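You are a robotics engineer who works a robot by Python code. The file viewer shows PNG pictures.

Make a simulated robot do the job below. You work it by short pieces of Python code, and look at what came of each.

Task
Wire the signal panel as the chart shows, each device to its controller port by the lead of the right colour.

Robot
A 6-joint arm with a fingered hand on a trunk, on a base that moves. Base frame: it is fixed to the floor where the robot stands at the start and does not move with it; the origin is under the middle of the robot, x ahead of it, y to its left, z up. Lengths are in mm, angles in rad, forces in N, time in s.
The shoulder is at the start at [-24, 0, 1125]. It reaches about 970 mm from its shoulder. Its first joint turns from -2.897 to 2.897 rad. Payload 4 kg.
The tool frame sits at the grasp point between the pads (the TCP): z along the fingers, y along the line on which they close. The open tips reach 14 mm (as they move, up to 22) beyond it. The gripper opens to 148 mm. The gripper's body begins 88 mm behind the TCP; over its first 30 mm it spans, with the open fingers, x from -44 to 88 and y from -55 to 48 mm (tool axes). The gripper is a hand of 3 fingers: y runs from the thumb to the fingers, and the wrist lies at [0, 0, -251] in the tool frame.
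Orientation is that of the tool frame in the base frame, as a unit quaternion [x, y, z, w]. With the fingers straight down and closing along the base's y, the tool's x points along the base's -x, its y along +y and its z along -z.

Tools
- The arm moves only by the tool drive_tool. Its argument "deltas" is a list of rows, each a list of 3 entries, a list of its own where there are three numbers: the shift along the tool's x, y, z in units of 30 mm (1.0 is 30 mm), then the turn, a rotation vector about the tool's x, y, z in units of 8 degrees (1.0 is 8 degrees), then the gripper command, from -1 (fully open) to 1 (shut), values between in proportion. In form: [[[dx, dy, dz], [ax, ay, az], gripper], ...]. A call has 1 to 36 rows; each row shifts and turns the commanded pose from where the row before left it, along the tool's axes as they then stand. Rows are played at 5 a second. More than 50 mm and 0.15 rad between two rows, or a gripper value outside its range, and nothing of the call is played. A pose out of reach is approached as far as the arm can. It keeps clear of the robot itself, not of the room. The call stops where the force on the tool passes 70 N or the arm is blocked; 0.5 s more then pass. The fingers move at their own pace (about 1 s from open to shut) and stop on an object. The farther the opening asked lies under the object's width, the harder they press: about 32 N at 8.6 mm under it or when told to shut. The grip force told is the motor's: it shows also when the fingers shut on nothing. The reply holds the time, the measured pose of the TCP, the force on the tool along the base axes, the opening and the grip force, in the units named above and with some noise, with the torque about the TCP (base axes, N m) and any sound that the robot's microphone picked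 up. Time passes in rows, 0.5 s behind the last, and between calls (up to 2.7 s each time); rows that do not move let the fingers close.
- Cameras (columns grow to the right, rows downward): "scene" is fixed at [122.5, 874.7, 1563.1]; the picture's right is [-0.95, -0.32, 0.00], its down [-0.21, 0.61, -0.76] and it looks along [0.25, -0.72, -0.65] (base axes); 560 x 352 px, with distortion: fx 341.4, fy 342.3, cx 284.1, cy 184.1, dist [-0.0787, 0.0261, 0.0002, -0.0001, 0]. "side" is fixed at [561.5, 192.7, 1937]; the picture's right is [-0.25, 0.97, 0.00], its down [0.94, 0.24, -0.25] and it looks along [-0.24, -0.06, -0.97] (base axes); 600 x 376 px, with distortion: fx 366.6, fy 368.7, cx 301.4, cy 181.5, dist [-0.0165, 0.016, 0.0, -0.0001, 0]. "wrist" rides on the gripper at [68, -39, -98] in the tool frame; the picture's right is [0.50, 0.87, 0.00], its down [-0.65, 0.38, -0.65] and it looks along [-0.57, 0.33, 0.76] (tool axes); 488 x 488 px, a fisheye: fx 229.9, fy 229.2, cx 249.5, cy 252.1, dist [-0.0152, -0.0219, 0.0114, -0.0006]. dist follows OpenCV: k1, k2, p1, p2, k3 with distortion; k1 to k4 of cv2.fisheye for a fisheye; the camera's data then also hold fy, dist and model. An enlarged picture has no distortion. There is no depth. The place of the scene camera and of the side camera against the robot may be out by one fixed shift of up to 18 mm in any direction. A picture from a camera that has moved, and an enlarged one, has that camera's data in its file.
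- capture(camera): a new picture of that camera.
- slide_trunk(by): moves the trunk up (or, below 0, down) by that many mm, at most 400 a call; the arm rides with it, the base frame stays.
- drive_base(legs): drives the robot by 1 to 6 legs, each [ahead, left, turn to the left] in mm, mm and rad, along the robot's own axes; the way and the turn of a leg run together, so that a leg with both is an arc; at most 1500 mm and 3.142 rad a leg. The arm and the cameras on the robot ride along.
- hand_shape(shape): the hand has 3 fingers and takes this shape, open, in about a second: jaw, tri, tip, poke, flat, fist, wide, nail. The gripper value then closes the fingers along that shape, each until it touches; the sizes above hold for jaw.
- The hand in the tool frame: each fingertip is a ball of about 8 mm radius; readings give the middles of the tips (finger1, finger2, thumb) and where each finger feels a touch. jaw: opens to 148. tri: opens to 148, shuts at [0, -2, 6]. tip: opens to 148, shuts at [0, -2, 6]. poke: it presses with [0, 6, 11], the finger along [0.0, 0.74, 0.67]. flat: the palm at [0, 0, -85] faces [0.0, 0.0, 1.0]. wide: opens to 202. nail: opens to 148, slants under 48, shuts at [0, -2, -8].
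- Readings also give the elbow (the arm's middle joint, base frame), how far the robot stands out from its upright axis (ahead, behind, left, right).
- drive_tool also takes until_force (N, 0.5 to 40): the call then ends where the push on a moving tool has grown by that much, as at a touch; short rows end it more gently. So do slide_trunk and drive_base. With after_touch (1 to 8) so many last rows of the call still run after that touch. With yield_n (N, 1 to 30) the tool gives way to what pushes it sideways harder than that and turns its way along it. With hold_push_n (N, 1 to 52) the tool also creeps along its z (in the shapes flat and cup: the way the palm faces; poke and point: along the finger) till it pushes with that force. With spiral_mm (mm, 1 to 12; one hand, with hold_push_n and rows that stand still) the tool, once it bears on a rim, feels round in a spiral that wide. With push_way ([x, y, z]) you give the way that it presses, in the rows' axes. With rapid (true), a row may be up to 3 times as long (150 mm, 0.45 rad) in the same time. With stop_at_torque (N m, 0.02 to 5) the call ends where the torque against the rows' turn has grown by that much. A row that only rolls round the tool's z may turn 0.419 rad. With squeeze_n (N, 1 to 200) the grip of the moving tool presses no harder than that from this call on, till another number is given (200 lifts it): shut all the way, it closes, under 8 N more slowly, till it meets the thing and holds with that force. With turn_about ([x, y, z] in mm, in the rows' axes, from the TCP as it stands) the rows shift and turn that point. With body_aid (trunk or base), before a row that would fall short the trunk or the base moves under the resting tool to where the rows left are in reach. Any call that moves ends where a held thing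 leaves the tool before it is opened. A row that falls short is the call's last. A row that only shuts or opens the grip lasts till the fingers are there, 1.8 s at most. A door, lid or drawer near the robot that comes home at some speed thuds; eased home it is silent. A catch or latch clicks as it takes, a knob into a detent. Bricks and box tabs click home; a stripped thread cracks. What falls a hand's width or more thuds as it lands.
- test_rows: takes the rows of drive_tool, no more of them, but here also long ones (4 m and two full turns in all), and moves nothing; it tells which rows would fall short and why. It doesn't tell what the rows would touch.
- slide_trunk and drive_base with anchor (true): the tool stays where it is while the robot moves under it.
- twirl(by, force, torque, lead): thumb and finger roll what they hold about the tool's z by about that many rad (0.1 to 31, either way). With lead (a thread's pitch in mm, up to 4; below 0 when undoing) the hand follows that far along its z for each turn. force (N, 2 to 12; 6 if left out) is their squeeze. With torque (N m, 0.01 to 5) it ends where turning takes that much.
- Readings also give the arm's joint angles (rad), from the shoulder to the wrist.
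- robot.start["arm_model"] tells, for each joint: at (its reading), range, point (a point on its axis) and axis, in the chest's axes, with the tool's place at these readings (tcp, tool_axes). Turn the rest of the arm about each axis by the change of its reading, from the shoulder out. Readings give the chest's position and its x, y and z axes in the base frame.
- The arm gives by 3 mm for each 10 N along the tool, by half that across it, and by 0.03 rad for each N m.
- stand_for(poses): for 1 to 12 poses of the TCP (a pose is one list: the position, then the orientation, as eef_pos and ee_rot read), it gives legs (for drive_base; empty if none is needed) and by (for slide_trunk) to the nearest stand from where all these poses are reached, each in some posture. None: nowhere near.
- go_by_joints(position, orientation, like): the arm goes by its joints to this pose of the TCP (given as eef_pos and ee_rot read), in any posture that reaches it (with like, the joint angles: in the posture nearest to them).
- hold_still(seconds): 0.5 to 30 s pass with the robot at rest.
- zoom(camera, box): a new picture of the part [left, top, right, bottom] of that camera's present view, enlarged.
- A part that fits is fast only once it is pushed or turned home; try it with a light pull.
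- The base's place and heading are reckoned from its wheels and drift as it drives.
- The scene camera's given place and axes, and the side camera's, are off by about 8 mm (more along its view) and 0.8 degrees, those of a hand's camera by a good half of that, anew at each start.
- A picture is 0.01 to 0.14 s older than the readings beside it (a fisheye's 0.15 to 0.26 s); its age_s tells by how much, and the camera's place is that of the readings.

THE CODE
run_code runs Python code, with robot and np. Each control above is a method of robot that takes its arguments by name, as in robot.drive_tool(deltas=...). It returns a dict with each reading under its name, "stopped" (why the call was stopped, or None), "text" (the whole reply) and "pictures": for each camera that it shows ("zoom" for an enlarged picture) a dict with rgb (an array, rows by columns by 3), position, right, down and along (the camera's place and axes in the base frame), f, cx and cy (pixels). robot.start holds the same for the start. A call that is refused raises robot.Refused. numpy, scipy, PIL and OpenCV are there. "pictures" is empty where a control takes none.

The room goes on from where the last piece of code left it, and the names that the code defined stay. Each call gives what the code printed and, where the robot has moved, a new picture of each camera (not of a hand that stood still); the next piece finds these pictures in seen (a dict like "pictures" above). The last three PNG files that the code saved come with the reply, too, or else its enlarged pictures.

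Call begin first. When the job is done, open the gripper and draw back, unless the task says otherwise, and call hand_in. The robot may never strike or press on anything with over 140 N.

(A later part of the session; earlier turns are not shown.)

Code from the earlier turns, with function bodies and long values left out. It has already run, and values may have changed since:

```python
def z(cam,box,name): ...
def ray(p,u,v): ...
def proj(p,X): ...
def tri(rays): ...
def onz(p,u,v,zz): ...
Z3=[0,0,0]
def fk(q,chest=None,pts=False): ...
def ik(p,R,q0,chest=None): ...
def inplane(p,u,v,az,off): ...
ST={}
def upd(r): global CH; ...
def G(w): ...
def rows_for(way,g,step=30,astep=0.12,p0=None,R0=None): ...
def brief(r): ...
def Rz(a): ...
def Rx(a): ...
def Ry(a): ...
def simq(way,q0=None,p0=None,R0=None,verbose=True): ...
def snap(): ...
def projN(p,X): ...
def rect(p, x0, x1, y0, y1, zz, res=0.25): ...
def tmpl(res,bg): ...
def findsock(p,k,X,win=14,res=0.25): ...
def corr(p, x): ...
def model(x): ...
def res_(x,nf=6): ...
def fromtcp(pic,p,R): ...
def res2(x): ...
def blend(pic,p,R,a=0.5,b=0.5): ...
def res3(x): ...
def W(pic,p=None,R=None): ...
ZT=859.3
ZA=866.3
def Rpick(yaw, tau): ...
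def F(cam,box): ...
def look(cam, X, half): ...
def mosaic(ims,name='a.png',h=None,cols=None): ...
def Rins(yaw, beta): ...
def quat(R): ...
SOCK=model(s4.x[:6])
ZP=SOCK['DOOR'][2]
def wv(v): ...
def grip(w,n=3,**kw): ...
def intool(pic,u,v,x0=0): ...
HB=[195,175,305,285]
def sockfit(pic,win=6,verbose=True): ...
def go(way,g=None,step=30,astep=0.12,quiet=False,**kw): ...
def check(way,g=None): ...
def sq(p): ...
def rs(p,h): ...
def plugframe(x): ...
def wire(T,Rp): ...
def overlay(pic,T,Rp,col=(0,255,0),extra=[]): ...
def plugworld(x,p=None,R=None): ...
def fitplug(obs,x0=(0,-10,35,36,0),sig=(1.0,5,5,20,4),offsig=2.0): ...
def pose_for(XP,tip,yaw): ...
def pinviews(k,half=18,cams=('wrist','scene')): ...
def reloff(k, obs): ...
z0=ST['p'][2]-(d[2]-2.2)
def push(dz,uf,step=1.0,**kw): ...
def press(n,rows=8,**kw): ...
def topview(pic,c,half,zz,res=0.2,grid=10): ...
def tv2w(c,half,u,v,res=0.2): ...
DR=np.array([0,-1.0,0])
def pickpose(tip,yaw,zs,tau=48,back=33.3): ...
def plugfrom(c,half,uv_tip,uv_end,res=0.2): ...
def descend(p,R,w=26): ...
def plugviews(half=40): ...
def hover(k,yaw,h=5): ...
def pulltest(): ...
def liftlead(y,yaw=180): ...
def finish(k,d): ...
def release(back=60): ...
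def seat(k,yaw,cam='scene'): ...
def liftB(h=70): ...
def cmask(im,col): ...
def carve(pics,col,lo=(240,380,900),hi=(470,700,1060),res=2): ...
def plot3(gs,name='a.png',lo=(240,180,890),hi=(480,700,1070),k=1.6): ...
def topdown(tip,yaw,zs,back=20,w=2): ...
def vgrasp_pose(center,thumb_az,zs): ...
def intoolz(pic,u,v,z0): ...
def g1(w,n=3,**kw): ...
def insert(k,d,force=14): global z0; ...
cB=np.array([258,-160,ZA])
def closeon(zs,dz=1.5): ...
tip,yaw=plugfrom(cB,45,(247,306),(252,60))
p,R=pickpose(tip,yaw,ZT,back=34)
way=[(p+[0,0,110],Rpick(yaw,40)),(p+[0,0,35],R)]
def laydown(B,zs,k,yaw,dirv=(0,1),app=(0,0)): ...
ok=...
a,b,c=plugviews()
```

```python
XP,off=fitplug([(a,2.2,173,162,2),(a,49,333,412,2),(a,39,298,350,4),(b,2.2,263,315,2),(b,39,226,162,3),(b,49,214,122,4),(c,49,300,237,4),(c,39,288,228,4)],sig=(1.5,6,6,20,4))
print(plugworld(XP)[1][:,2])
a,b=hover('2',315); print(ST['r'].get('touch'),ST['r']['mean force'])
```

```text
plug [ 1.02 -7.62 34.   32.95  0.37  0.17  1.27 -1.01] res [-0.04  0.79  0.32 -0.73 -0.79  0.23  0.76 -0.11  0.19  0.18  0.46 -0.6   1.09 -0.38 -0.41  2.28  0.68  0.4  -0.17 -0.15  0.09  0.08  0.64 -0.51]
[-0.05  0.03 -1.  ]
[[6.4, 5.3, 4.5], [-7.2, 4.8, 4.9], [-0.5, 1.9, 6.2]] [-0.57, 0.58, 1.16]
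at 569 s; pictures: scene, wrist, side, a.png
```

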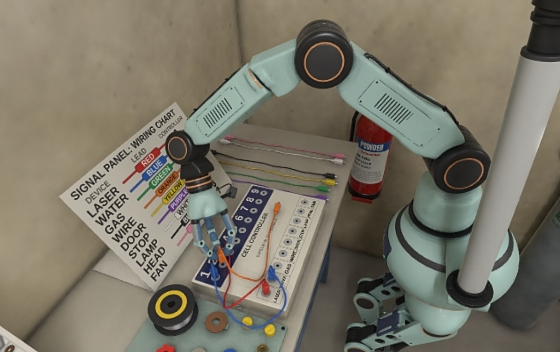

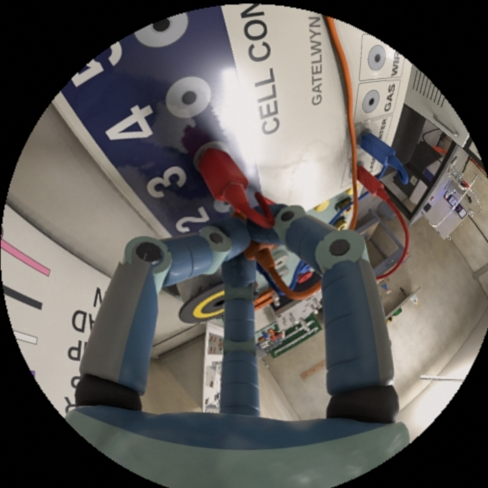

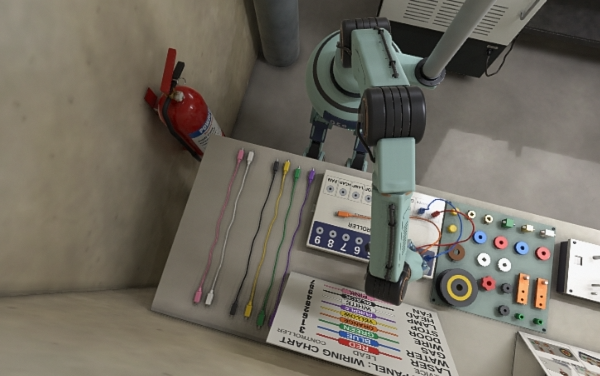

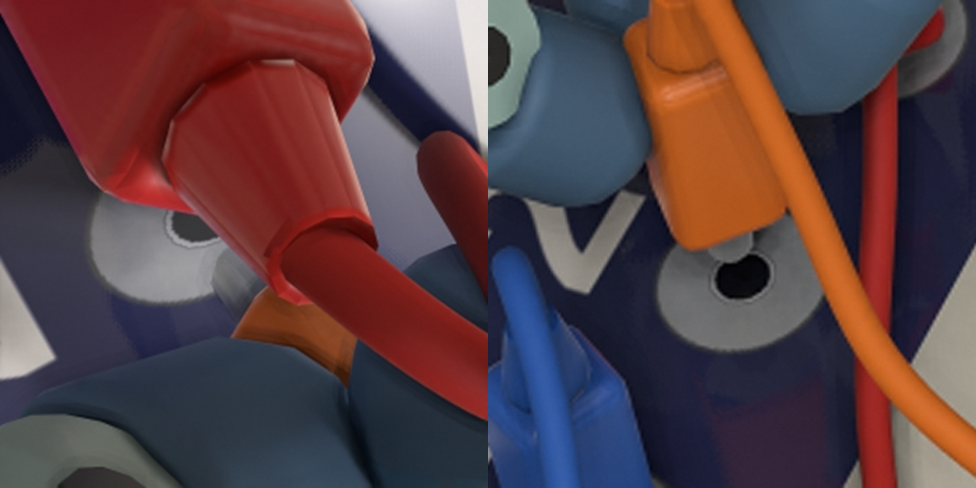

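```python
d=reloff('2',[(a,(240,279),(207,205)),(b,(246,244),(254,278))])
ok=finish('2',d)
if ok:
    s_=[seat('2',315),seat('3',315)]
    r=go([([430,430,1080],Rins(300,15)),([380,400,1090],Rins(290,5))],step=20)
    cB=np.array([358,255,ZP+7]); c=look('side',cB,60); b=look('scene',cB,60)
    mosaic([topview(c,cB,50,ZP+7),topview(b,cB,50,ZP+7)]); mosaic(s_,'b.png')
```

```text
hole seen at [-0.59 -1.09]
   hole seen at [-0.47  0.32]
   pin rel [0.34 0.58 7.33] [0.5849060222547561, 0.5849060222548067]
  p [433.5, 464.3, 929.3] F [-1.2, 0.0, 2.3] w 6.9 gf 15.2 q [-0.3   0.72  0.    1.46  0.51  1.17 -2.34] STOP:stopped in row 8: the force on the tool changed by as much as was asked; the commanded pose now lies on the row's line, as far along as the tool got {}
    ['moment: [-0.05, 0.03, -0.05]', 'touch: [[7.3, 4.9, 5.5], [-7.4, 5.2, 4.6], [-0.4, 2.2, 5.9]]']
depth 2.9
  p [434.5, 464.8, 926.2] F [0.56, -0.56, 8.84] w 7.4 gf 15.3 q [-0.29  0.73  0.    1.46  0.51  1.16 -2.35]  {}
    ['moment: [0.03, 0.06, 0.01]', 'fingertips: [[10.5, 6.1, 4.7], [-12.8, 4.7, 5.0], [-0.2, -2.0, 1.6]]', 'touch: [[5.8, 6.7, 5.4], [-7.8, 4.8, 4.6], [0.0, 3.6, 5.0]]']
depth 6.0
  p [435.2, 464.0, 922.5] F [0.55, -1.28, 11.41] w 7.4 gf 15.4 q [-0.29  0.74  0.    1.46  0.52  1.16 -2.36]  {'heard': 'snap'}
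    ['moment: [0.0, 0.12, 0.01]', 'fingertips: [[10.5, 6.1, 4.7], [-12.8, 4.7, 5.0], [0.0, -1.1, 1.9]]', 'touch: [[5.8, 5.0, 5.3], [-7.8, 5.5, 5.4], [0.7, 2.5, 4.7]]', 'heard: snap']
depth 9.7
snap: True
  p [434.1, 465.5, 923.3] F [-0.46, -0.59, -2.25] w 6.9 gf 14.8 q [-0.3   0.73  0.    1.46  0.51  1.16 -2.35]  {}
  pull: rose 0.8
  p [434.1, 465.3, 924.3] F [0.1, -0.02, 0.04] w 24.4 gf 0.0 q [-0.3   0.73  0.    1.46  0.52  1.16 -2.35]  {}
  tips [[17.7, 10.3, 6.2], [-16.7, 10.4, 5.5], [0.2, -19.9, 5.5]] touch None
  p [457.1, 442.3, 1004.2] F [-0.2, -0.2, 0.4] w 24.3 gf 0.1 q [-0.25  0.65  0.    1.34  0.47  1.35 -2.28]  {}
  p [379.0, 398.8, 1090.6] F [1.3, -0.3, 0.7] w 24.3 gf 0.1 q [-0.44  0.15  0.    1.81  0.03  1.04 -1.51]  {}
at 583 s; pictures: scene, wrist, side, a.png, b.png
```

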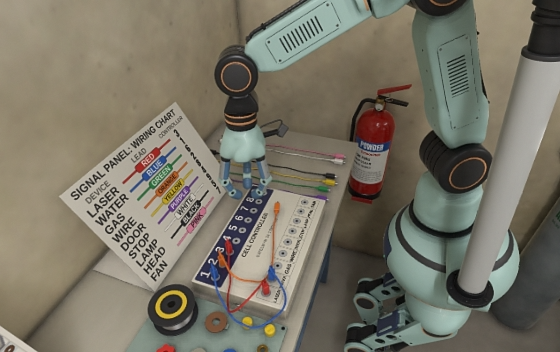

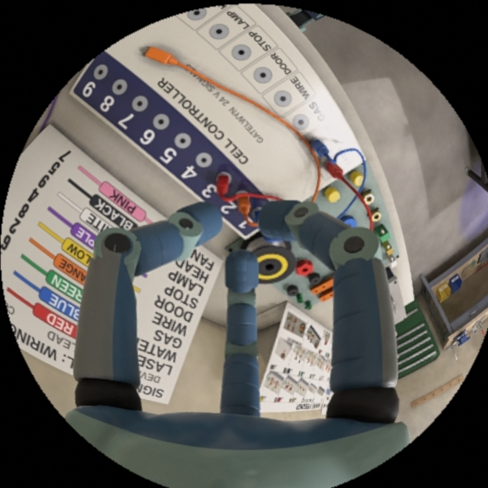

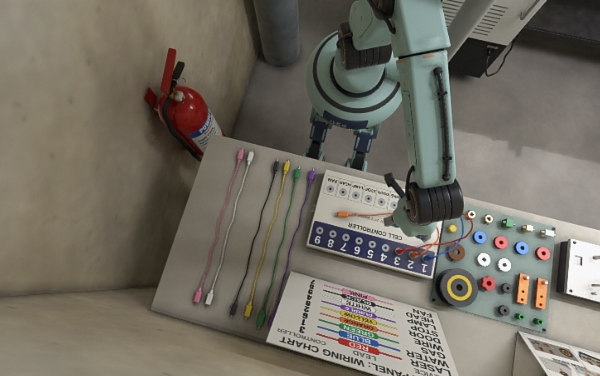

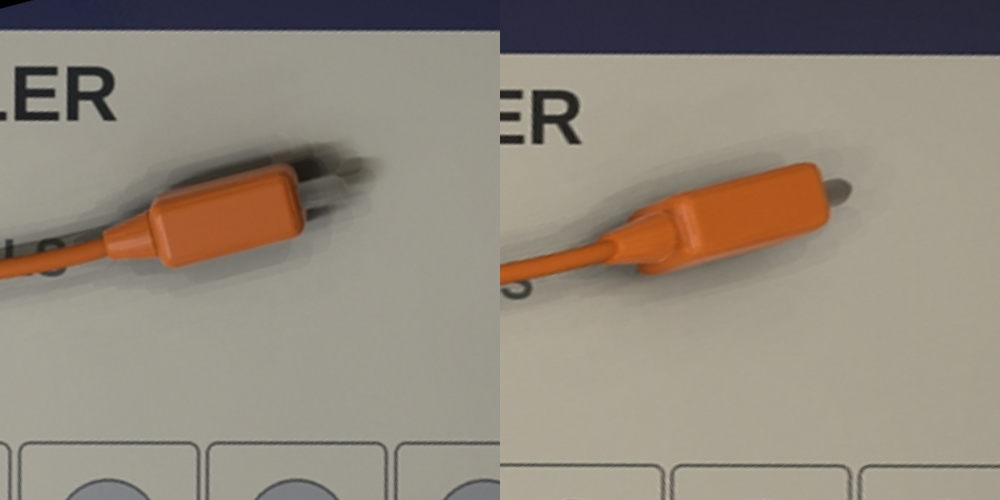

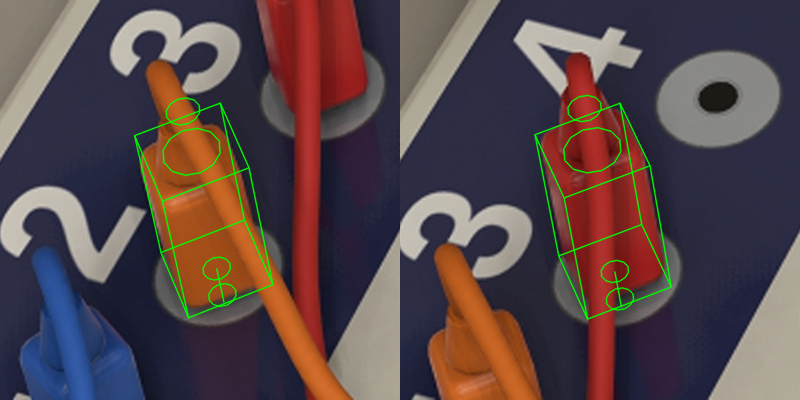

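```python
def pickB(tip,yaw,zs,pre=None):
    p,R=pickpose(tip,yaw,zs,back=34)
    way=(pre or [])+[(p+[0,0,120],Rpick(yaw,30)),(p+[0,0,35],R)]
    if not check(way+[(p,R)]): return False
    r=go(way,G(26),step=22,quiet=True); r=descend(p,R); ST['a1']=F('wrist',HB)
    t=r.get('touch')
    if abs(ST['p'][2]-p[2])>2.5: print('HEIGHT?'); mosaic([ST['a1'],sq(look('side',p,50)),sq(look('scene',p,50))],h=400); return False
    ok=closeon(zs)
    if not ok: mosaic([ST['a1'],F('wrist',HB)],h=400)
    return ok
def carryB(k,yaw,via,app=(0,0)):
    global XP
    XP=np.array([0.3,-9.5,35,35,0.])
    tg=pose_for(XP,SOCK[k]+DR+[0,0,26],yaw)
    way=via+[(tg[0]+[app[0],app[1],25],tg[1]),tg]
    if not check(way): return False
    r=go(way[:-1],step=14,astep=0.1,quiet=True); r=go(way[-1:],step=8)
    r=upd(robot.hold_still(seconds=1)); print('  ',r['grip_width'],r['grasp_force'],r['fingertips'],r.get('touch'))
    return True
tip,yaw=plugfrom(cB,50,(349,187),(105,246))
ok=pickB(tip,yaw,ZP) and liftB(70)
if ok:
    ok=carryB('WIRE',285,[([355,330,1090],Rpick(285,5)),([345,440,1100],Rins(285,25)),([320,430,1030],Rins(285,35))])
    a,b,c=plugviews(); mosaic([a,b,c])
```

```text
plug tip [370.6 235.2] yaw 283.6 len 50.2
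  p [362.8, 265.7, 921.2] F [0.1, 0.6, 1.0] w 26.3 gf 0.2 q [-0.61  0.57  0.    2.08 -1.    1.08 -0.38] STOP:stopped in row 10: the force on the tool changed by as much as was asked; the commanded pose now lies on the row's line, as far along as the tool got {}
  down: off [ 0.02 -0.84  0.95] touch [[16.4, 15.4, 13.9], None, None]
  p [361.0, 266.5, 918.9] F [-0.02, -0.03, 0.15] w 8.4 gf 6.8 q [-0.61  0.57  0.    2.08 -1.    1.08 -0.38]  {}
  tips [[13.3, 6.1, 5.7], [-13.2, 6.8, 6.0], [-0.6, -7.3, 4.9]] touch [[6.0, 7.2, 5.1], [-7.3, 7.2, 6.1], [0.7, -2.3, 9.9]]
  contact heights [9.9, 9.3, 13.8]
  p [363.0, 265.8, 987.7] F [-0.6, 0.0, 0.5] w 6.2 gf 14.6 q [-0.62  0.41  0.    2.08 -0.93  1.18 -0.52]  {}
   [[11.8, 6.3, 5.0], [-12.4, 7.1, 4.6], [0.4, -3.2, 4.1]] [[6.7, 6.0, 4.6], [-6.7, 7.1, 5.8], [0.4, 1.7, 7.2]]
  p [303.9, 385.3, 962.5] F [1.0, 0.1, 0.0] w 6.3 gf 14.6 q [-0.13  0.27  0.    2.25  0.87  0.8  -2.42]  {}
   6.3 15.4 [[11.1, 6.5, 4.5], [-12.4, 7.1, 4.6], [0.1, -3.6, 4.3]] [[6.8, 6.2, 4.7], [-6.8, 6.9, 4.8], [0.1, 1.0, 7.0]]
at 603 s; pictures: scene, wrist, side, a.png
```

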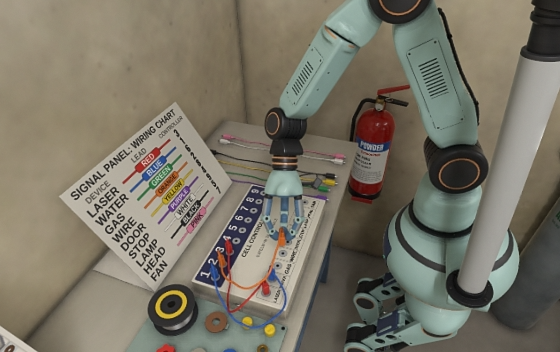

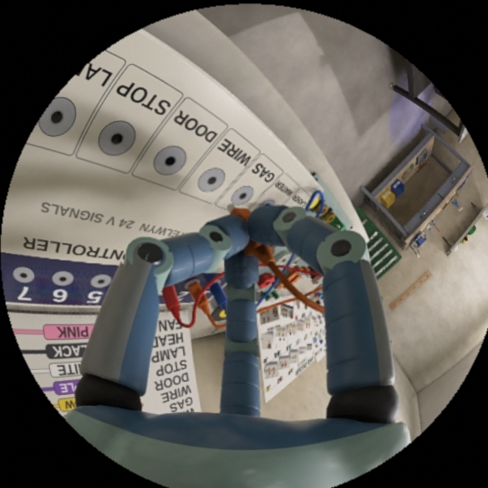

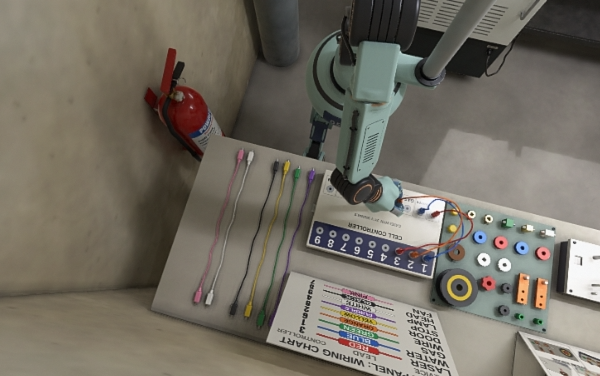

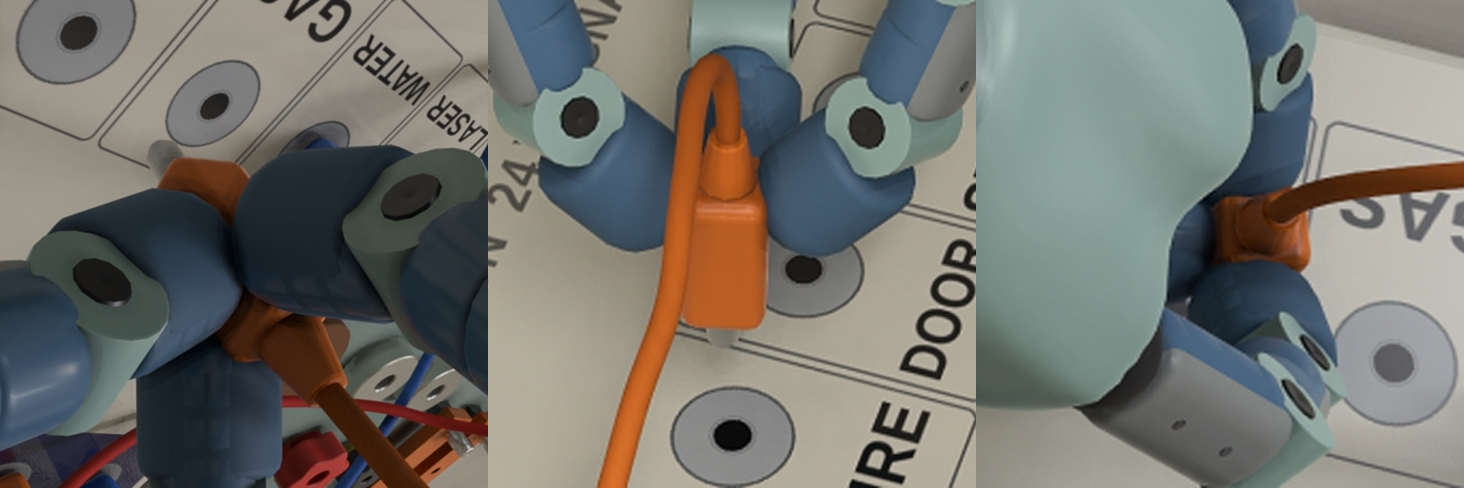

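```python
XP,off=fitplug([(a,2.2,165,155,2),(a,49,330,393,2),(a,39,291,335,4),(b,2.2,235,332,2),(b,39,240,183,3),(b,49,240,140,3),(c,49,300,210,4),(c,39,286,226,4)],sig=(1.5,6,6,20,4))
print(plugworld(XP)[1][:,2])
a,b=hover('WIRE',285); print(ST['r'].get('touch'),ST['r']['mean force'])
```

```text
plug [-0.29 -7.95 35.9  33.38 -1.38  0.52  1.35 -1.54] res [-0.2   0.6   0.23 -0.57 -0.16 -0.03  0.75  0.26 -0.62 -0.38 -0.47 -0.22  0.15  0.11 -0.13 -0.26 -0.19  0.34  0.15 -0.13 -0.34  0.26  0.68 -0.77]
[ 0.02  0.02 -1.  ]
[[7.1, 6.2, 4.8], [-6.8, 6.8, 5.4], [-0.2, 2.0, 7.3]] [-0.17, -0.16, -0.28]
at 604 s; pictures: scene, wrist, side, a.png
```

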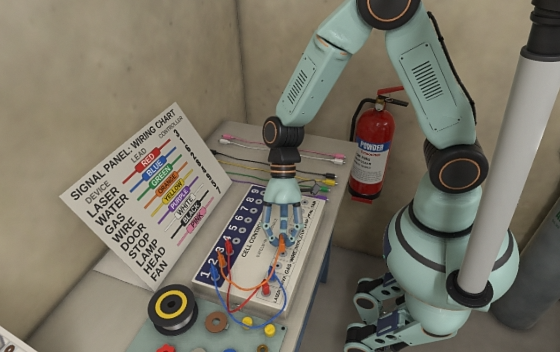

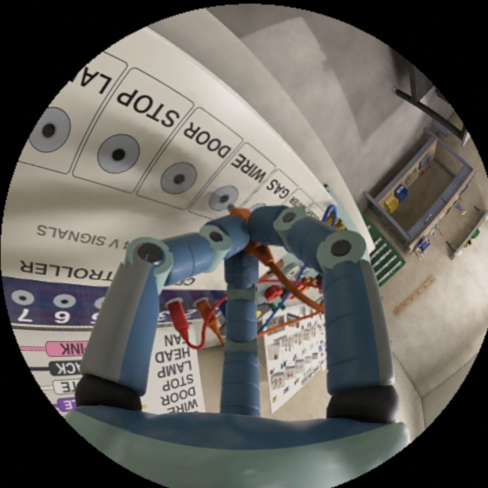

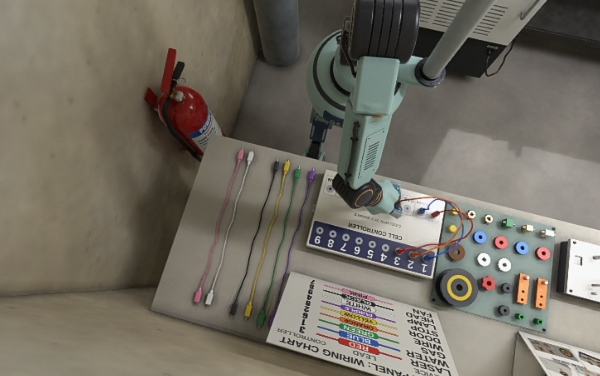

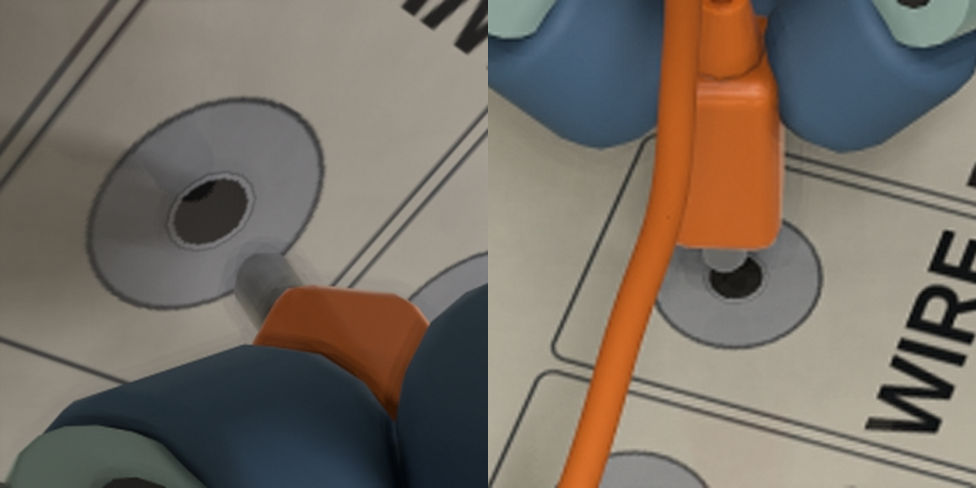

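```python
d=reloff('WIRE',[(a,(263,281),(211,211)),(b,(237,252),(248,277))])
ok=finish('WIRE',d)
if ok:
    s_=[seat('WIRE',285)]
    r=go([([330,330,1080],Rins(270,5)),([330,300,1080],Rpick(240,0))],G(26),step=20)
    cB=np.array([268,100,ZA]); c=look('side',cB,70)
    mosaic([topview(c,cB,60,ZA,0.24)]+s_,h=500)
```

```text
hole seen at [-0.43 -1.01]
   hole seen at [-0.49  0.26]
   pin rel [0.58 2.09 7.13] [0.010001943828821431, 0.010001943828832837]
  p [303.6, 382.9, 931.6] F [0.1, -0.2, 1.3] w 6.2 gf 14.8 q [-0.14  0.35  0.    2.24  0.89  0.75 -2.45] STOP:stopped in row 7: the force on the tool changed by as much as was asked; the commanded pose now lies on the row's line, as far along as the tool got {}
    ['moment: [0.02, 0.02, -0.01]', 'touch: [[7.1, 6.6, 5.0], [-6.9, 6.8, 5.1], [0.4, 2.2, 7.3]]']
depth 4.5
  p [304.1, 383.4, 928.9] F [0.07, -1.13, 8.19] w 6.1 gf 14.6 q [-0.14  0.36  0.    2.24  0.9   0.74 -2.47]  {}
    ['moment: [0.1, 0.02, -0.01]', 'fingertips: [[11.2, 6.7, 5.0], [-12.1, 7.7, 5.0], [-0.3, -3.6, 4.3]]', 'touch: [[6.8, 6.9, 4.4], [-7.1, 7.4, 6.2], [0.2, 2.4, 7.1]]']
depth 7.2
  p [303.7, 383.0, 923.9] F [0.55, -1.12, 10.35] w 6.4 gf 15.7 q [-0.14  0.37  0.    2.24  0.91  0.74 -2.49]  {'heard': 'snap'}
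    ['moment: [0.16, 0.06, 0.0]', 'fingertips: [[10.7, 8.1, 5.9], [-12.1, 7.7, 5.0], [0.2, -1.3, 4.1]]', 'touch: [[6.3, 8.2, 4.2], [-6.9, 8.2, 5.2], [-0.1, 3.3, 6.5]]', 'heard: snap']
depth 12.2
snap: True
  p [305.1, 384.4, 925.6] F [0.17, 0.02, -2.33] w 6.2 gf 15.6 q [-0.14  0.36  0.    2.24  0.9   0.74 -2.47]  {}
  pull: rose 1.7
  p [305.1, 384.4, 925.9] F [0.05, -0.26, -0.6] w 25.1 gf 0.0 q [-0.14  0.36  0.    2.24  0.9   0.74 -2.47]  {}
  tips [[17.6, 9.6, 5.1], [-16.7, 9.5, 6.3], [-0.3, -19.2, 5.1]] touch None
  p [313.6, 351.3, 1006.8] F [0.1, 0.8, 0.3] w 23.8 gf 0.0 q [-0.06  0.18  0.    2.18  0.72  0.94 -2.29]  {}
  p [330.9, 300.4, 1079.0] F [-0.6, -0.3, 0.4] w 24.5 gf 0.0 q [-0.3  -0.04  0.    2.09 -0.04  0.96 -0.73]  {}
at 618 s; pictures: scene, wrist, side, a.png
```

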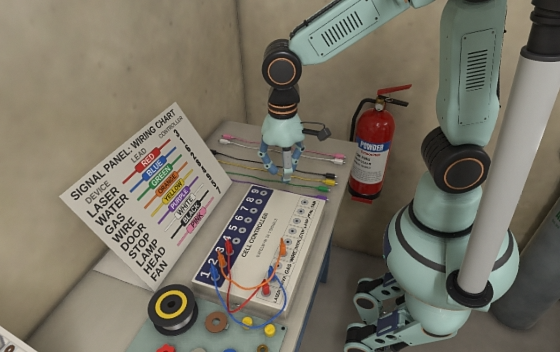

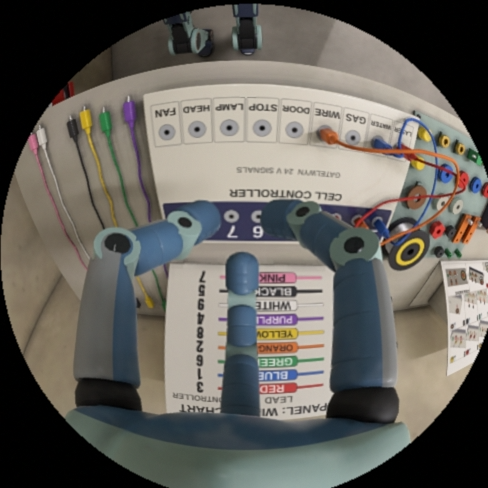

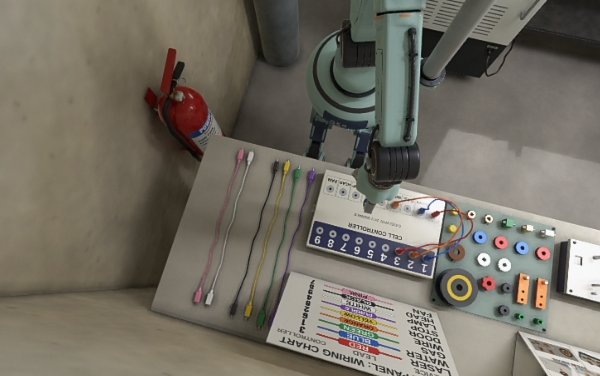

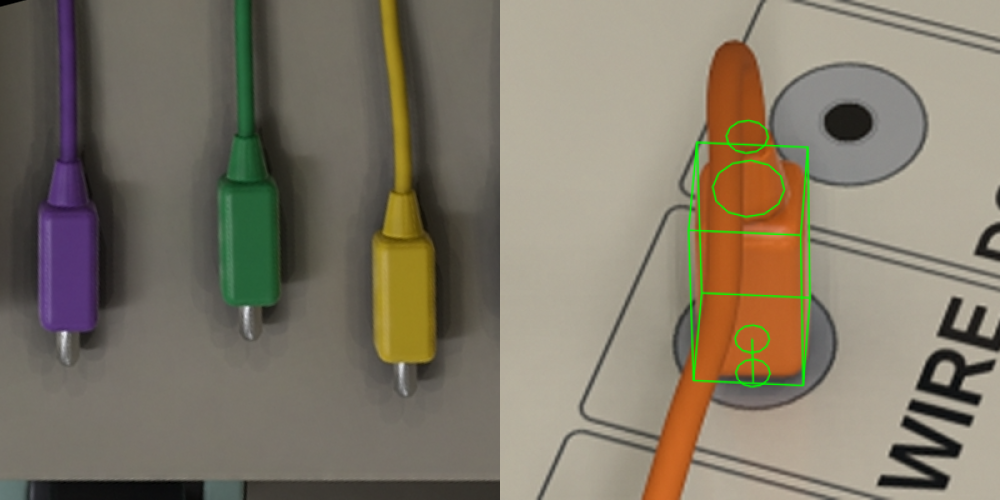

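```python
def pickA(tip,yaw):
    p,R=pickpose(tip,yaw,ZT,back=34)
    way=[(p+[0,0,130],Rpick(yaw,35)),(p+[0,0,35],R)]
    if not check(way+[(p,R)]): return False
    r=go(way,G(26),quiet=True); r=descend(p,R); ST['a1']=F('wrist',HB)
    if abs(ST['p'][2]-p[2])>2.5: print('HEIGHT?'); mosaic([ST['a1'],sq(look('side',p,50)),sq(look('scene',p,50))],h=400); return False
    ok=closeon(ZT)
    if not ok: mosaic([ST['a1'],F('wrist',HB)],h=400)
    return ok
tip,yaw=plugfrom(cB,60,(251,340),(245,137),0.24)
XP=np.array([0,-9,35,34.5,0.])
ok=pickA(tip,yaw) and liftlead(95) and laydown((358,215),ZP,'GAS',315,app=(28,-6))
if ok:
    a,b,c=plugviews(); mosaic([a,b,c])
```

```text
plug tip [246.4   99.76] yaw 181.7 len 48.7
  p [278.9, 99.6, 881.2] F [-0.9, 0.0, 0.9] w 24.5 gf 0.0 q [ 0.18  0.75  0.    1.77 -0.14  1.32 -0.13] STOP:stopped in row 9: the force on the tool changed by as much as was asked; the commanded pose now lies on the row's line, as far along as the tool got {}
  down: off [-0.03 -0.12  1.86] touch None
  p [277.6, 99.7, 879.5] F [-0.02, 0.1, 0.04] w 6.9 gf 15.0 q [ 0.18  0.75  0.    1.78 -0.14  1.32 -0.13]  {}
  tips [[12.0, 4.9, 5.4], [-12.1, 4.5, 5.3], [-0.5, -5.4, 4.3]] touch [[6.9, 4.9, 4.7], [-7.1, 4.9, 4.8], [-0.5, 0.3, 7.3]]
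  contact heights [13.4, 13.3, 15.1]
  held 6.4 15.2 [[7.2, 4.9, 5.1], [-7.2, 4.9, 5.6], [0.1, -0.1, 7.2]]
  p [389.7, 93.1, 1335.3] F [1.2, -0.3, -0.3] w 6.4 gf 15.0 q [ 0.33 -0.1   0.    1.42  0.11  1.49 -0.32]  {}
  p [309.5, 424.7, 961.8] F [-0.5, -0.6, -0.2] w 6.0 gf 14.9 q [-0.27  0.43  0.    1.96  0.59  1.04 -2.49]  {}
   6.0 14.8 [[11.9, 4.3, 5.4], [-12.3, 4.8, 4.8], [-0.6, -4.1, 3.5]] [[6.6, 4.3, 5.3], [-6.8, 4.7, 5.0], [0.2, 0.8, 7.4]]
at 673 s; pictures: scene, wrist, side, a.png
```

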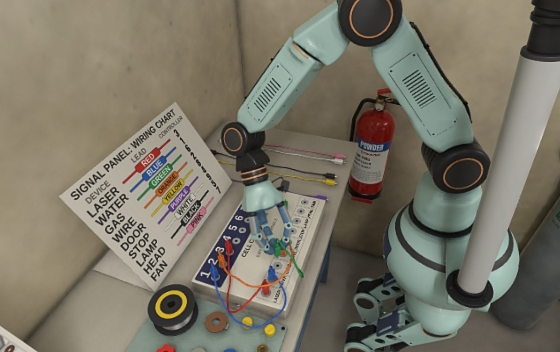

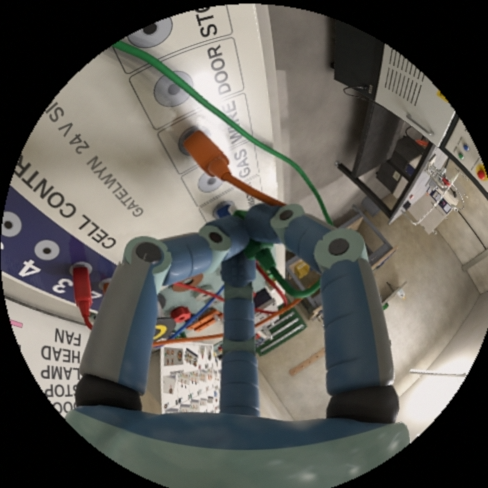

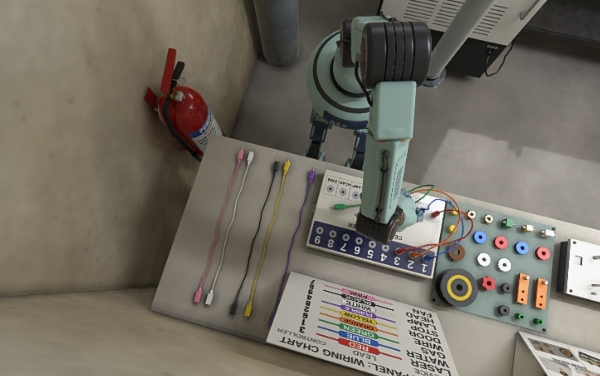

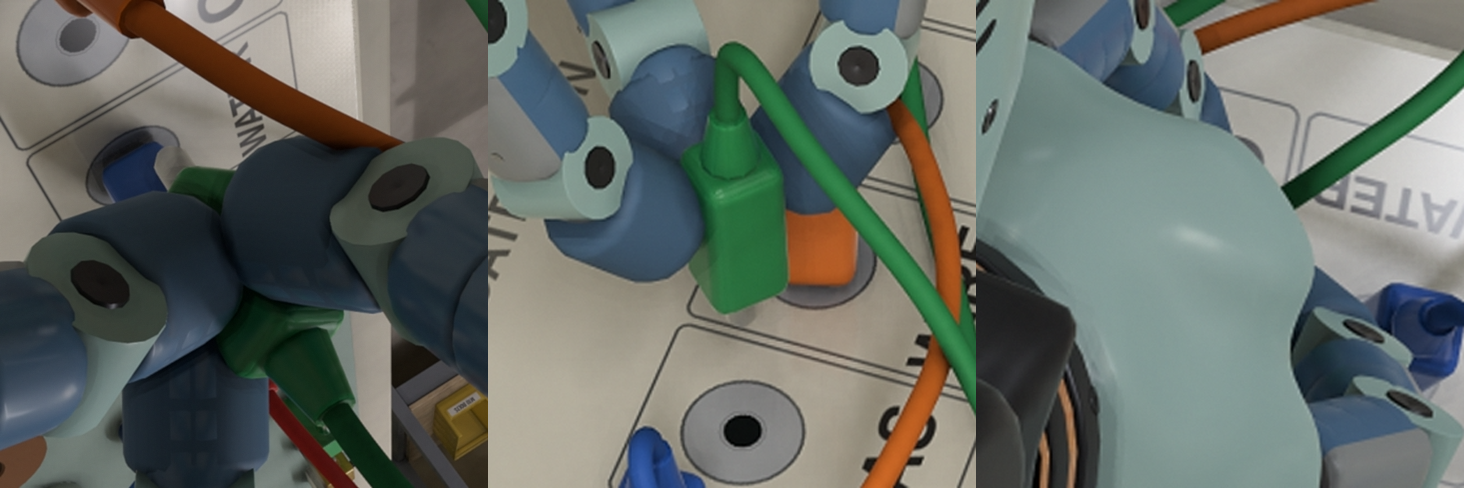

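```python
XP,off=fitplug([(a,2.2,173,161,2),(a,49,339,414,2),(a,39,301,350,4),(b,2.2,252,308,2),(b,39,242,164,3),(b,49,240,120,3)],sig=(1.5,6,6,20,4))
print(plugworld(XP)[1][:,2])
a,b=hover('GAS',315); print(ST['r'].get('touch'),ST['r']['mean force'])
```

```text
plug [ 1.34 -8.17 33.2  34.68  1.1  -0.11  0.97 -0.69] res [-0.16  0.79  0.23 -0.9  -0.37  0.6   0.6  -0.11 -0.2  -0.48 -0.64  0.51  0.89  0.31 -0.3  -0.07  0.27 -0.06  0.48 -0.35]
[-0.03  0.   -1.  ]
[[7.2, 4.9, 5.5], [-6.6, 5.0, 5.1], [-0.3, 1.2, 5.9]] [-0.51, 1.02, 1.49]
at 675 s; pictures: scene, wrist, side, a.png
```

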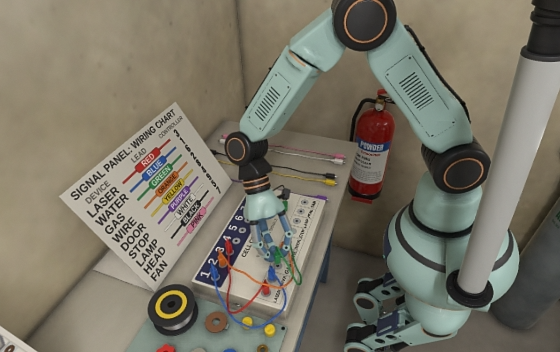

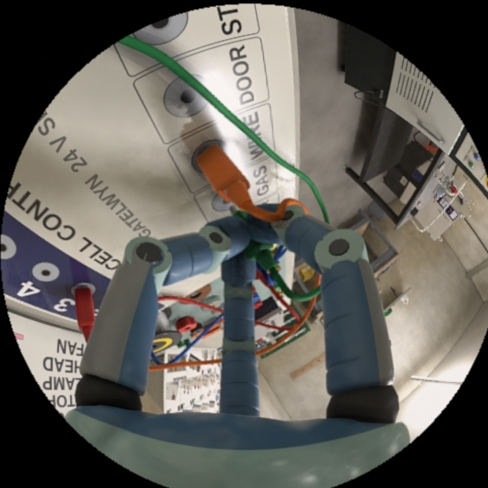

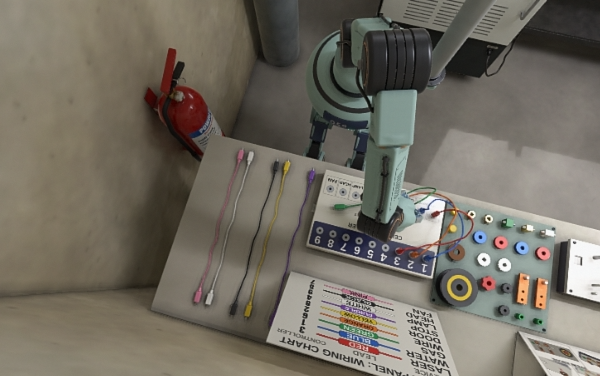

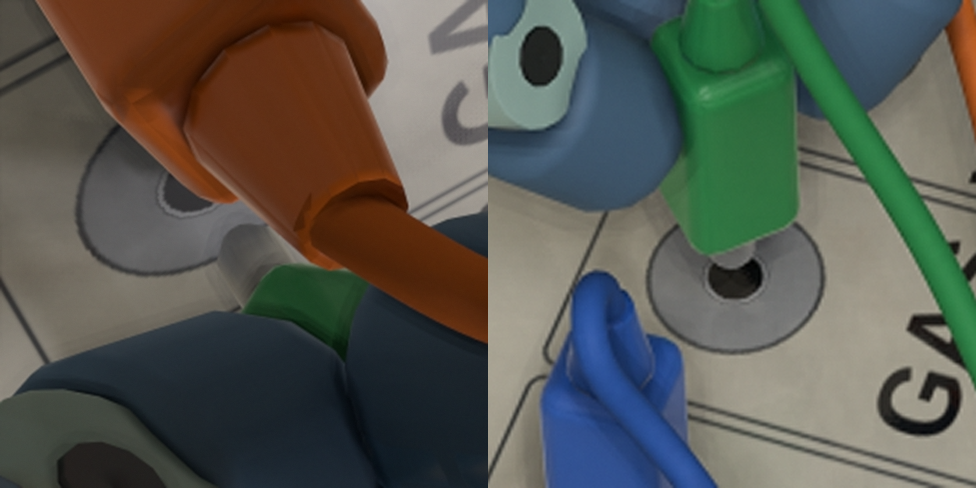

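```python
d=reloff('GAS',[(a,(246,252),(197,175)),(b,(248,249),(247,279))])
ok=finish('GAS',d)
if ok:
    s_=[seat('GAS',315),seat('WIRE',285)]
    r=go([([350,410,1080],Rins(300,15)),([350,420,1100],Rins(290,5))],G(26),step=20)
    cB=np.array([352,250,ZP+7]); c=look('side',cB,60); b=look('scene',cB,60)
    mosaic([topview(c,cB,50,ZP+7),topview(b,cB,50,ZP+7)]); mosaic(s_,'b.png')
```

```text
hole seen at [ 0.08 -4.34]
   hole seen at [-0.54  0.58]
   pin rel [-0.41  1.26  7.7 ] [0.3505315755578004, 0.3505315755578386]
  p [310.6, 424.4, 928.9] F [-2.2, 1.6, 2.5] w 6.1 gf 15.4 q [-0.28  0.48  0.    1.98  0.61  0.95 -2.54] STOP:stopped in row 7: the force on the tool changed by as much as was asked; the commanded pose now lies on the row's line, as far along as the tool got {}
    ['moment: [0.0, 0.03, -0.05]', 'touch: [[6.9, 5.1, 5.2], [-7.3, 5.2, 5.0], [-0.5, 2.1, 5.9]]']
depth 1.8
NOT ENTERED
snap: False
at 677 s; pictures: scene, wrist, side, a.png
```

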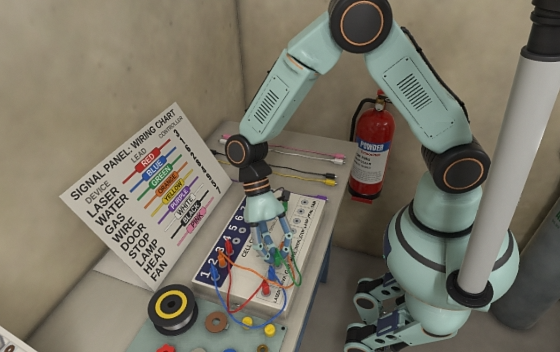

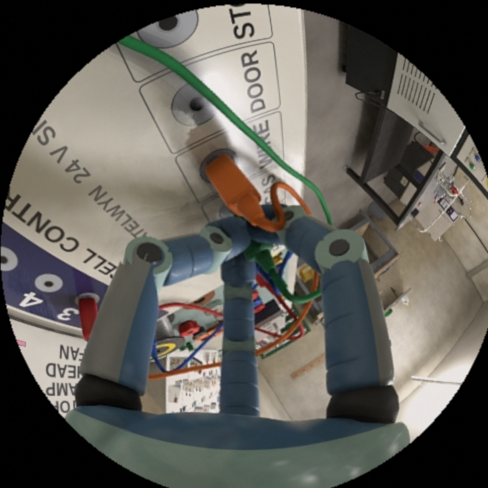

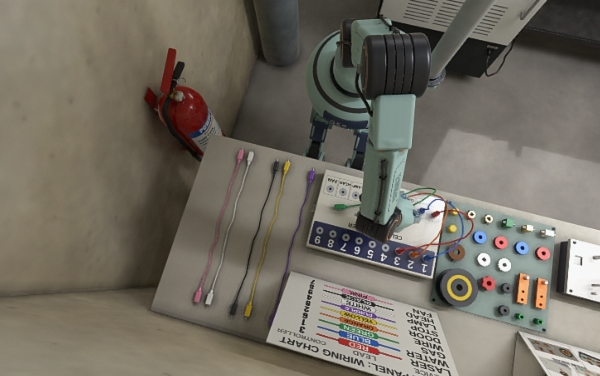

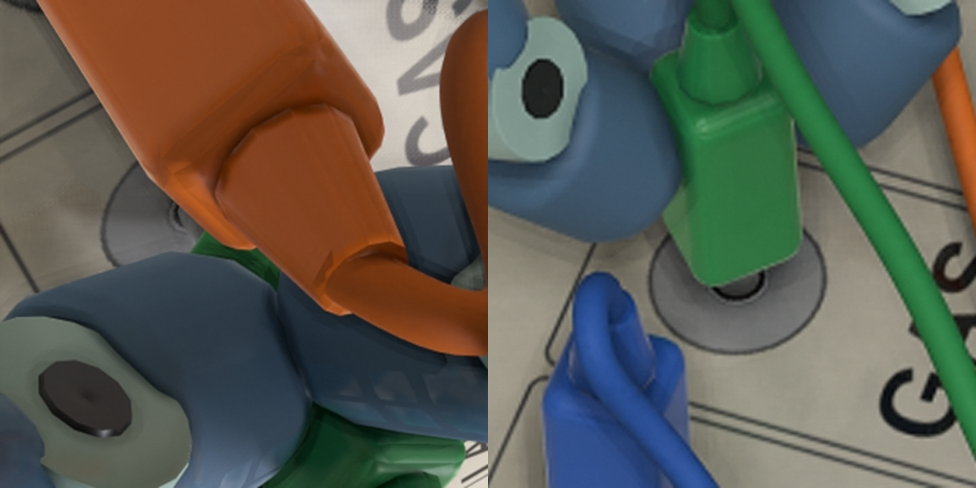

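```python
def presshome(force=14):
    for i in range(3):
        r=press(force+2*i,6); dep=z0-ST['p'][2]; print('depth',round(dep,1))
        if 'snap' in str(r.get('heard')): return True
        if r['stopped'] or dep>15 or not r.get('touch'): return False
    return False
ok=presshome(15); print(ok)
if ok:
    z=ST['p'][2]; r=pulltest(); r=release()
    s_=[seat('GAS',315),seat('WIRE',285)]
    r=go([([350,410,1080],Rins(300,15)),([350,420,1100],Rins(290,5))],G(26),step=20)
    cB=np.array([352,250,ZP+7]); c=look('side',cB,60); b=look('scene',cB,60)
    mosaic([topview(c,cB,50,ZP+7),topview(b,cB,50,ZP+7)]); mosaic(s_,'b.png')
else:
    mosaic(pinviews('GAS',22))
```

```text
p [311.9, 425.0, 924.4] F [0.07, 0.02, 9.0] w 6.3 gf 15.0 q [-0.28  0.49  0.    1.98  0.62  0.95 -2.55]  {}
    ['moment: [-0.01, 0.09, -0.02]', 'fingertips: [[12.3, 6.1, 5.0], [-12.3, 4.8, 4.8], [0.0, -1.9, 2.3]]', 'touch: [[6.9, 6.0, 4.8], [-7.0, 5.3, 5.1], [-0.1, 3.5, 5.3]]']
depth 6.3
  p [312.0, 423.3, 922.1] F [0.92, -0.91, 14.1] w 6.5 gf 14.9 q [-0.27  0.5   0.    1.97  0.62  0.95 -2.56]  {}
    ['moment: [0.0, 0.12, 0.02]', 'fingertips: [[11.0, 7.6, 5.4], [-12.5, 4.7, 4.6], [-0.4, -1.2, 1.7]]', 'touch: [[5.8, 7.1, 5.0], [-7.0, 4.9, 5.6], [-0.4, 3.9, 5.6]]']
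depth 8.6
  p [311.7, 423.7, 918.6] F [0.53, -0.98, 14.21] w 6.6 gf 14.6 q [-0.27  0.51  0.    1.97  0.62  0.94 -2.56]  {'heard': 'snap'}
    ['moment: [0.01, 0.13, -0.01]', 'fingertips: [[11.0, 7.6, 5.0], [-12.5, 4.7, 4.6], [0.7, 0.1, 2.1]]', 'touch: [[5.3, 7.5, 5.1], [-7.0, 3.6, 4.5], [-0.3, 4.7, 3.8]]', 'heard: snap']
depth 12.1
True
  p [310.2, 425.5, 921.4] F [-1.39, 0.69, -1.94] w 5.6 gf 14.9 q [-0.28  0.5   0.    1.98  0.62  0.94 -2.56]  {}
  pull: rose 2.8
  p [310.7, 424.7, 922.4] F [-0.48, 1.08, 0.89] w 24.9 gf 0.1 q [-0.28  0.5   0.    1.98  0.62  0.94 -2.56]  {}
  tips [[18.4, 11.1, 6.1], [-17.2, 9.3, 6.6], [-0.3, -17.6, 5.5]] touch [None, None, [4.0, -19.1, 13.9]]
  p [334.3, 400.2, 1001.2] F [-0.7, -0.1, 0.9] w 23.2 gf 0.1 q [-0.22  0.37  0.    1.89  0.52  1.14 -2.46]  {}
  p [350.1, 418.3, 1100.9] F [-0.4, -0.6, -0.4] w 25.8 gf 0.1 q [-0.51  0.1   0.    1.86  0.02  1.06 -1.43]  {}
at 690 s; pictures: scene, wrist, side, a.png, b.png
```

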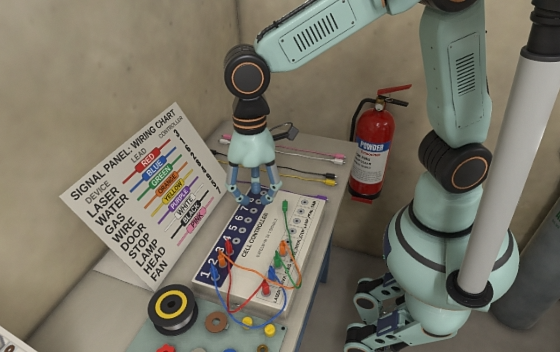

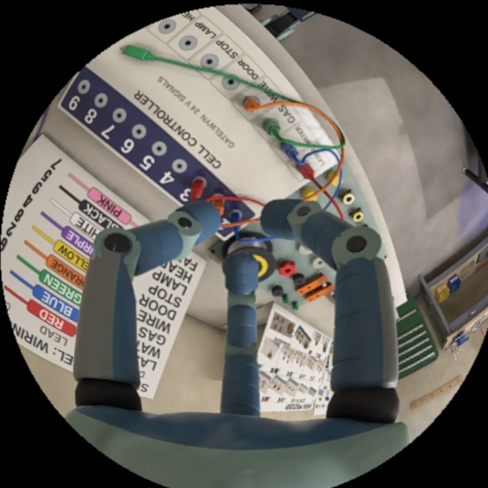

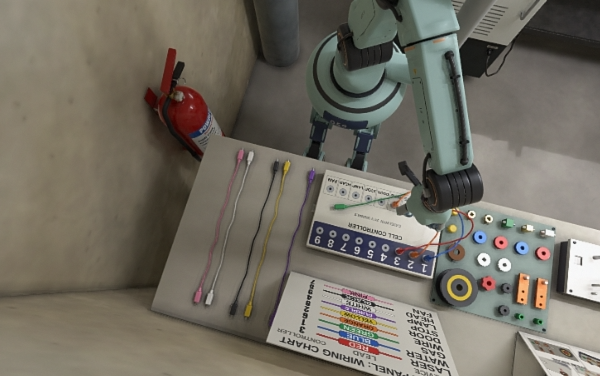

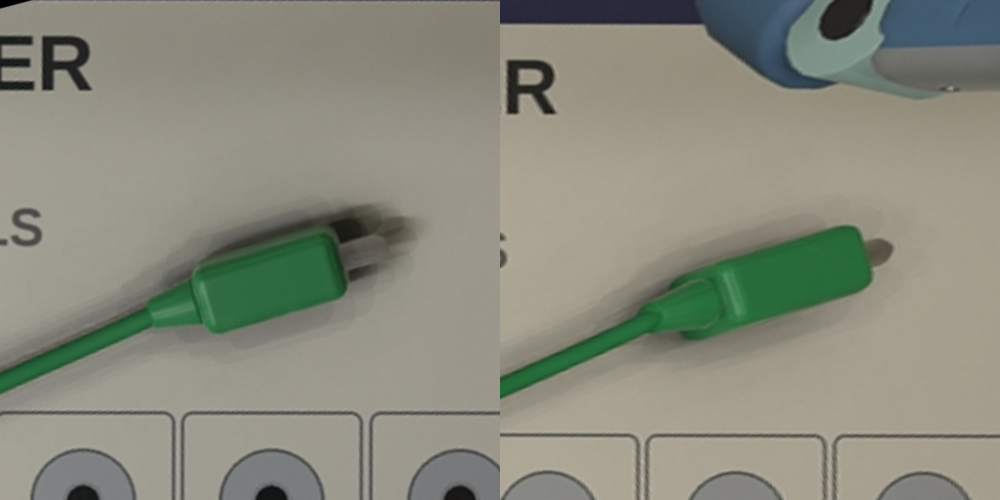

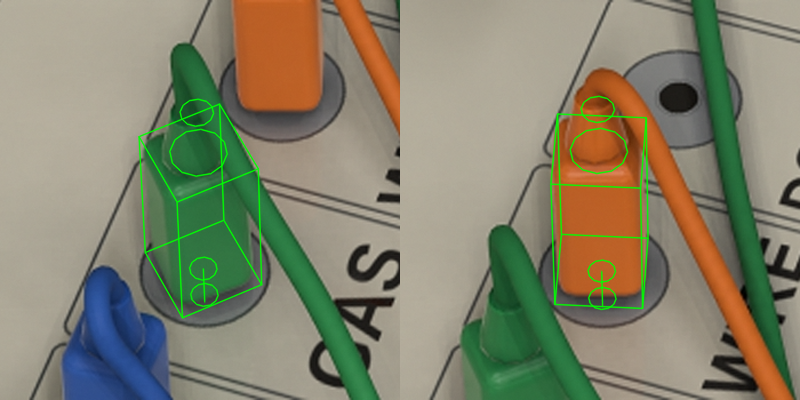

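```python
def descend(p,R,w=26):
    r=go([(p+[0,0,14],R)],G(w),step=10,quiet=True)
    r=go([(p+[0,0,9],R)],step=4,quiet=True)
    import io,contextlib
    with contextlib.redirect_stdout(io.StringIO()):
        r=go([(p+[0,0,-7],R)],step=1.5,until_force=2.5,quiet=True)
        for i in range(3):
            t=r.get('touch')
            if t and any(x is not None for x in t[:2]) and ST['p'][2]-p[2]<1.2: break
            if t and any(x is not None for x in t[:2]) and i>0: break
            r=push(-4,3,step=0.8)
    print('  down: off',ST['p']-p,'F',r['wrist_force'],'touch',r.get('touch')); return r
tip,yaw=plugfrom(cB,50,(388,250),(151,314))
ok=pickB(tip,yaw,ZP,pre=[([350,330,1090],Rpick(285,10))]) and liftB(70)
if ok:
    ok=carryB('6',315,[([355,300,1100],Rpick(290,5)),([375,400,1120],Rins(305,20)),([410,370,1040],Rins(315,35))])
    a,b,c=plugviews(); mosaic([a,b,c])
```

```text
plug tip [352.  222.4] yaw 285.1 len 49.1
  down: off [-0.37  1.11  0.35] F [0.8, -0.8, 2.3] touch [[17.1, 14.9, 14.2], [-18.3, 15.4, 12.9], None]
  p [341.8, 253.7, 918.7] F [0.25, -0.23, 2.21] w 8.2 gf 7.6 q [-0.62  0.54  0.    2.17 -1.04  1.04 -0.33]  {}
  tips [[12.6, 6.0, 5.5], [-13.3, 5.6, 5.3], [-0.4, -6.8, 5.5]] touch [[7.3, 6.5, 4.9], [-7.5, 5.7, 5.8], [0.5, -3.1, 9.3]]
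  contact heights [10.4, 10.3, 14.5]
  p [342.0, 252.9, 987.3] F [-0.2, -0.2, 0.3] w 7.4 gf 15.1 q [-0.63  0.37  0.    2.17 -0.96  1.14 -0.49]  {}
   [[12.5, 6.6, 4.9], [-11.5, 5.9, 5.2], [-0.1, -4.1, 3.5]] [[7.7, 7.2, 4.5], [-6.6, 6.8, 6.4], [-0.5, -0.2, 6.5]]
  p [434.1, 312.6, 957.8] F [1.3, 0.7, 0.9] w 7.3 gf 14.9 q [-0.02  0.64  0.    1.54  0.44  1.31 -2.56]  {}
   7.3 15.5 [[12.5, 6.6, 4.9], [-11.5, 5.9, 5.2], [0.0, -4.3, 4.4]] [[7.2, 6.6, 4.1], [-6.6, 5.2, 4.8], [-0.2, 0.6, 6.6]]
at 710 s; pictures: scene, wrist, side, a.png
```

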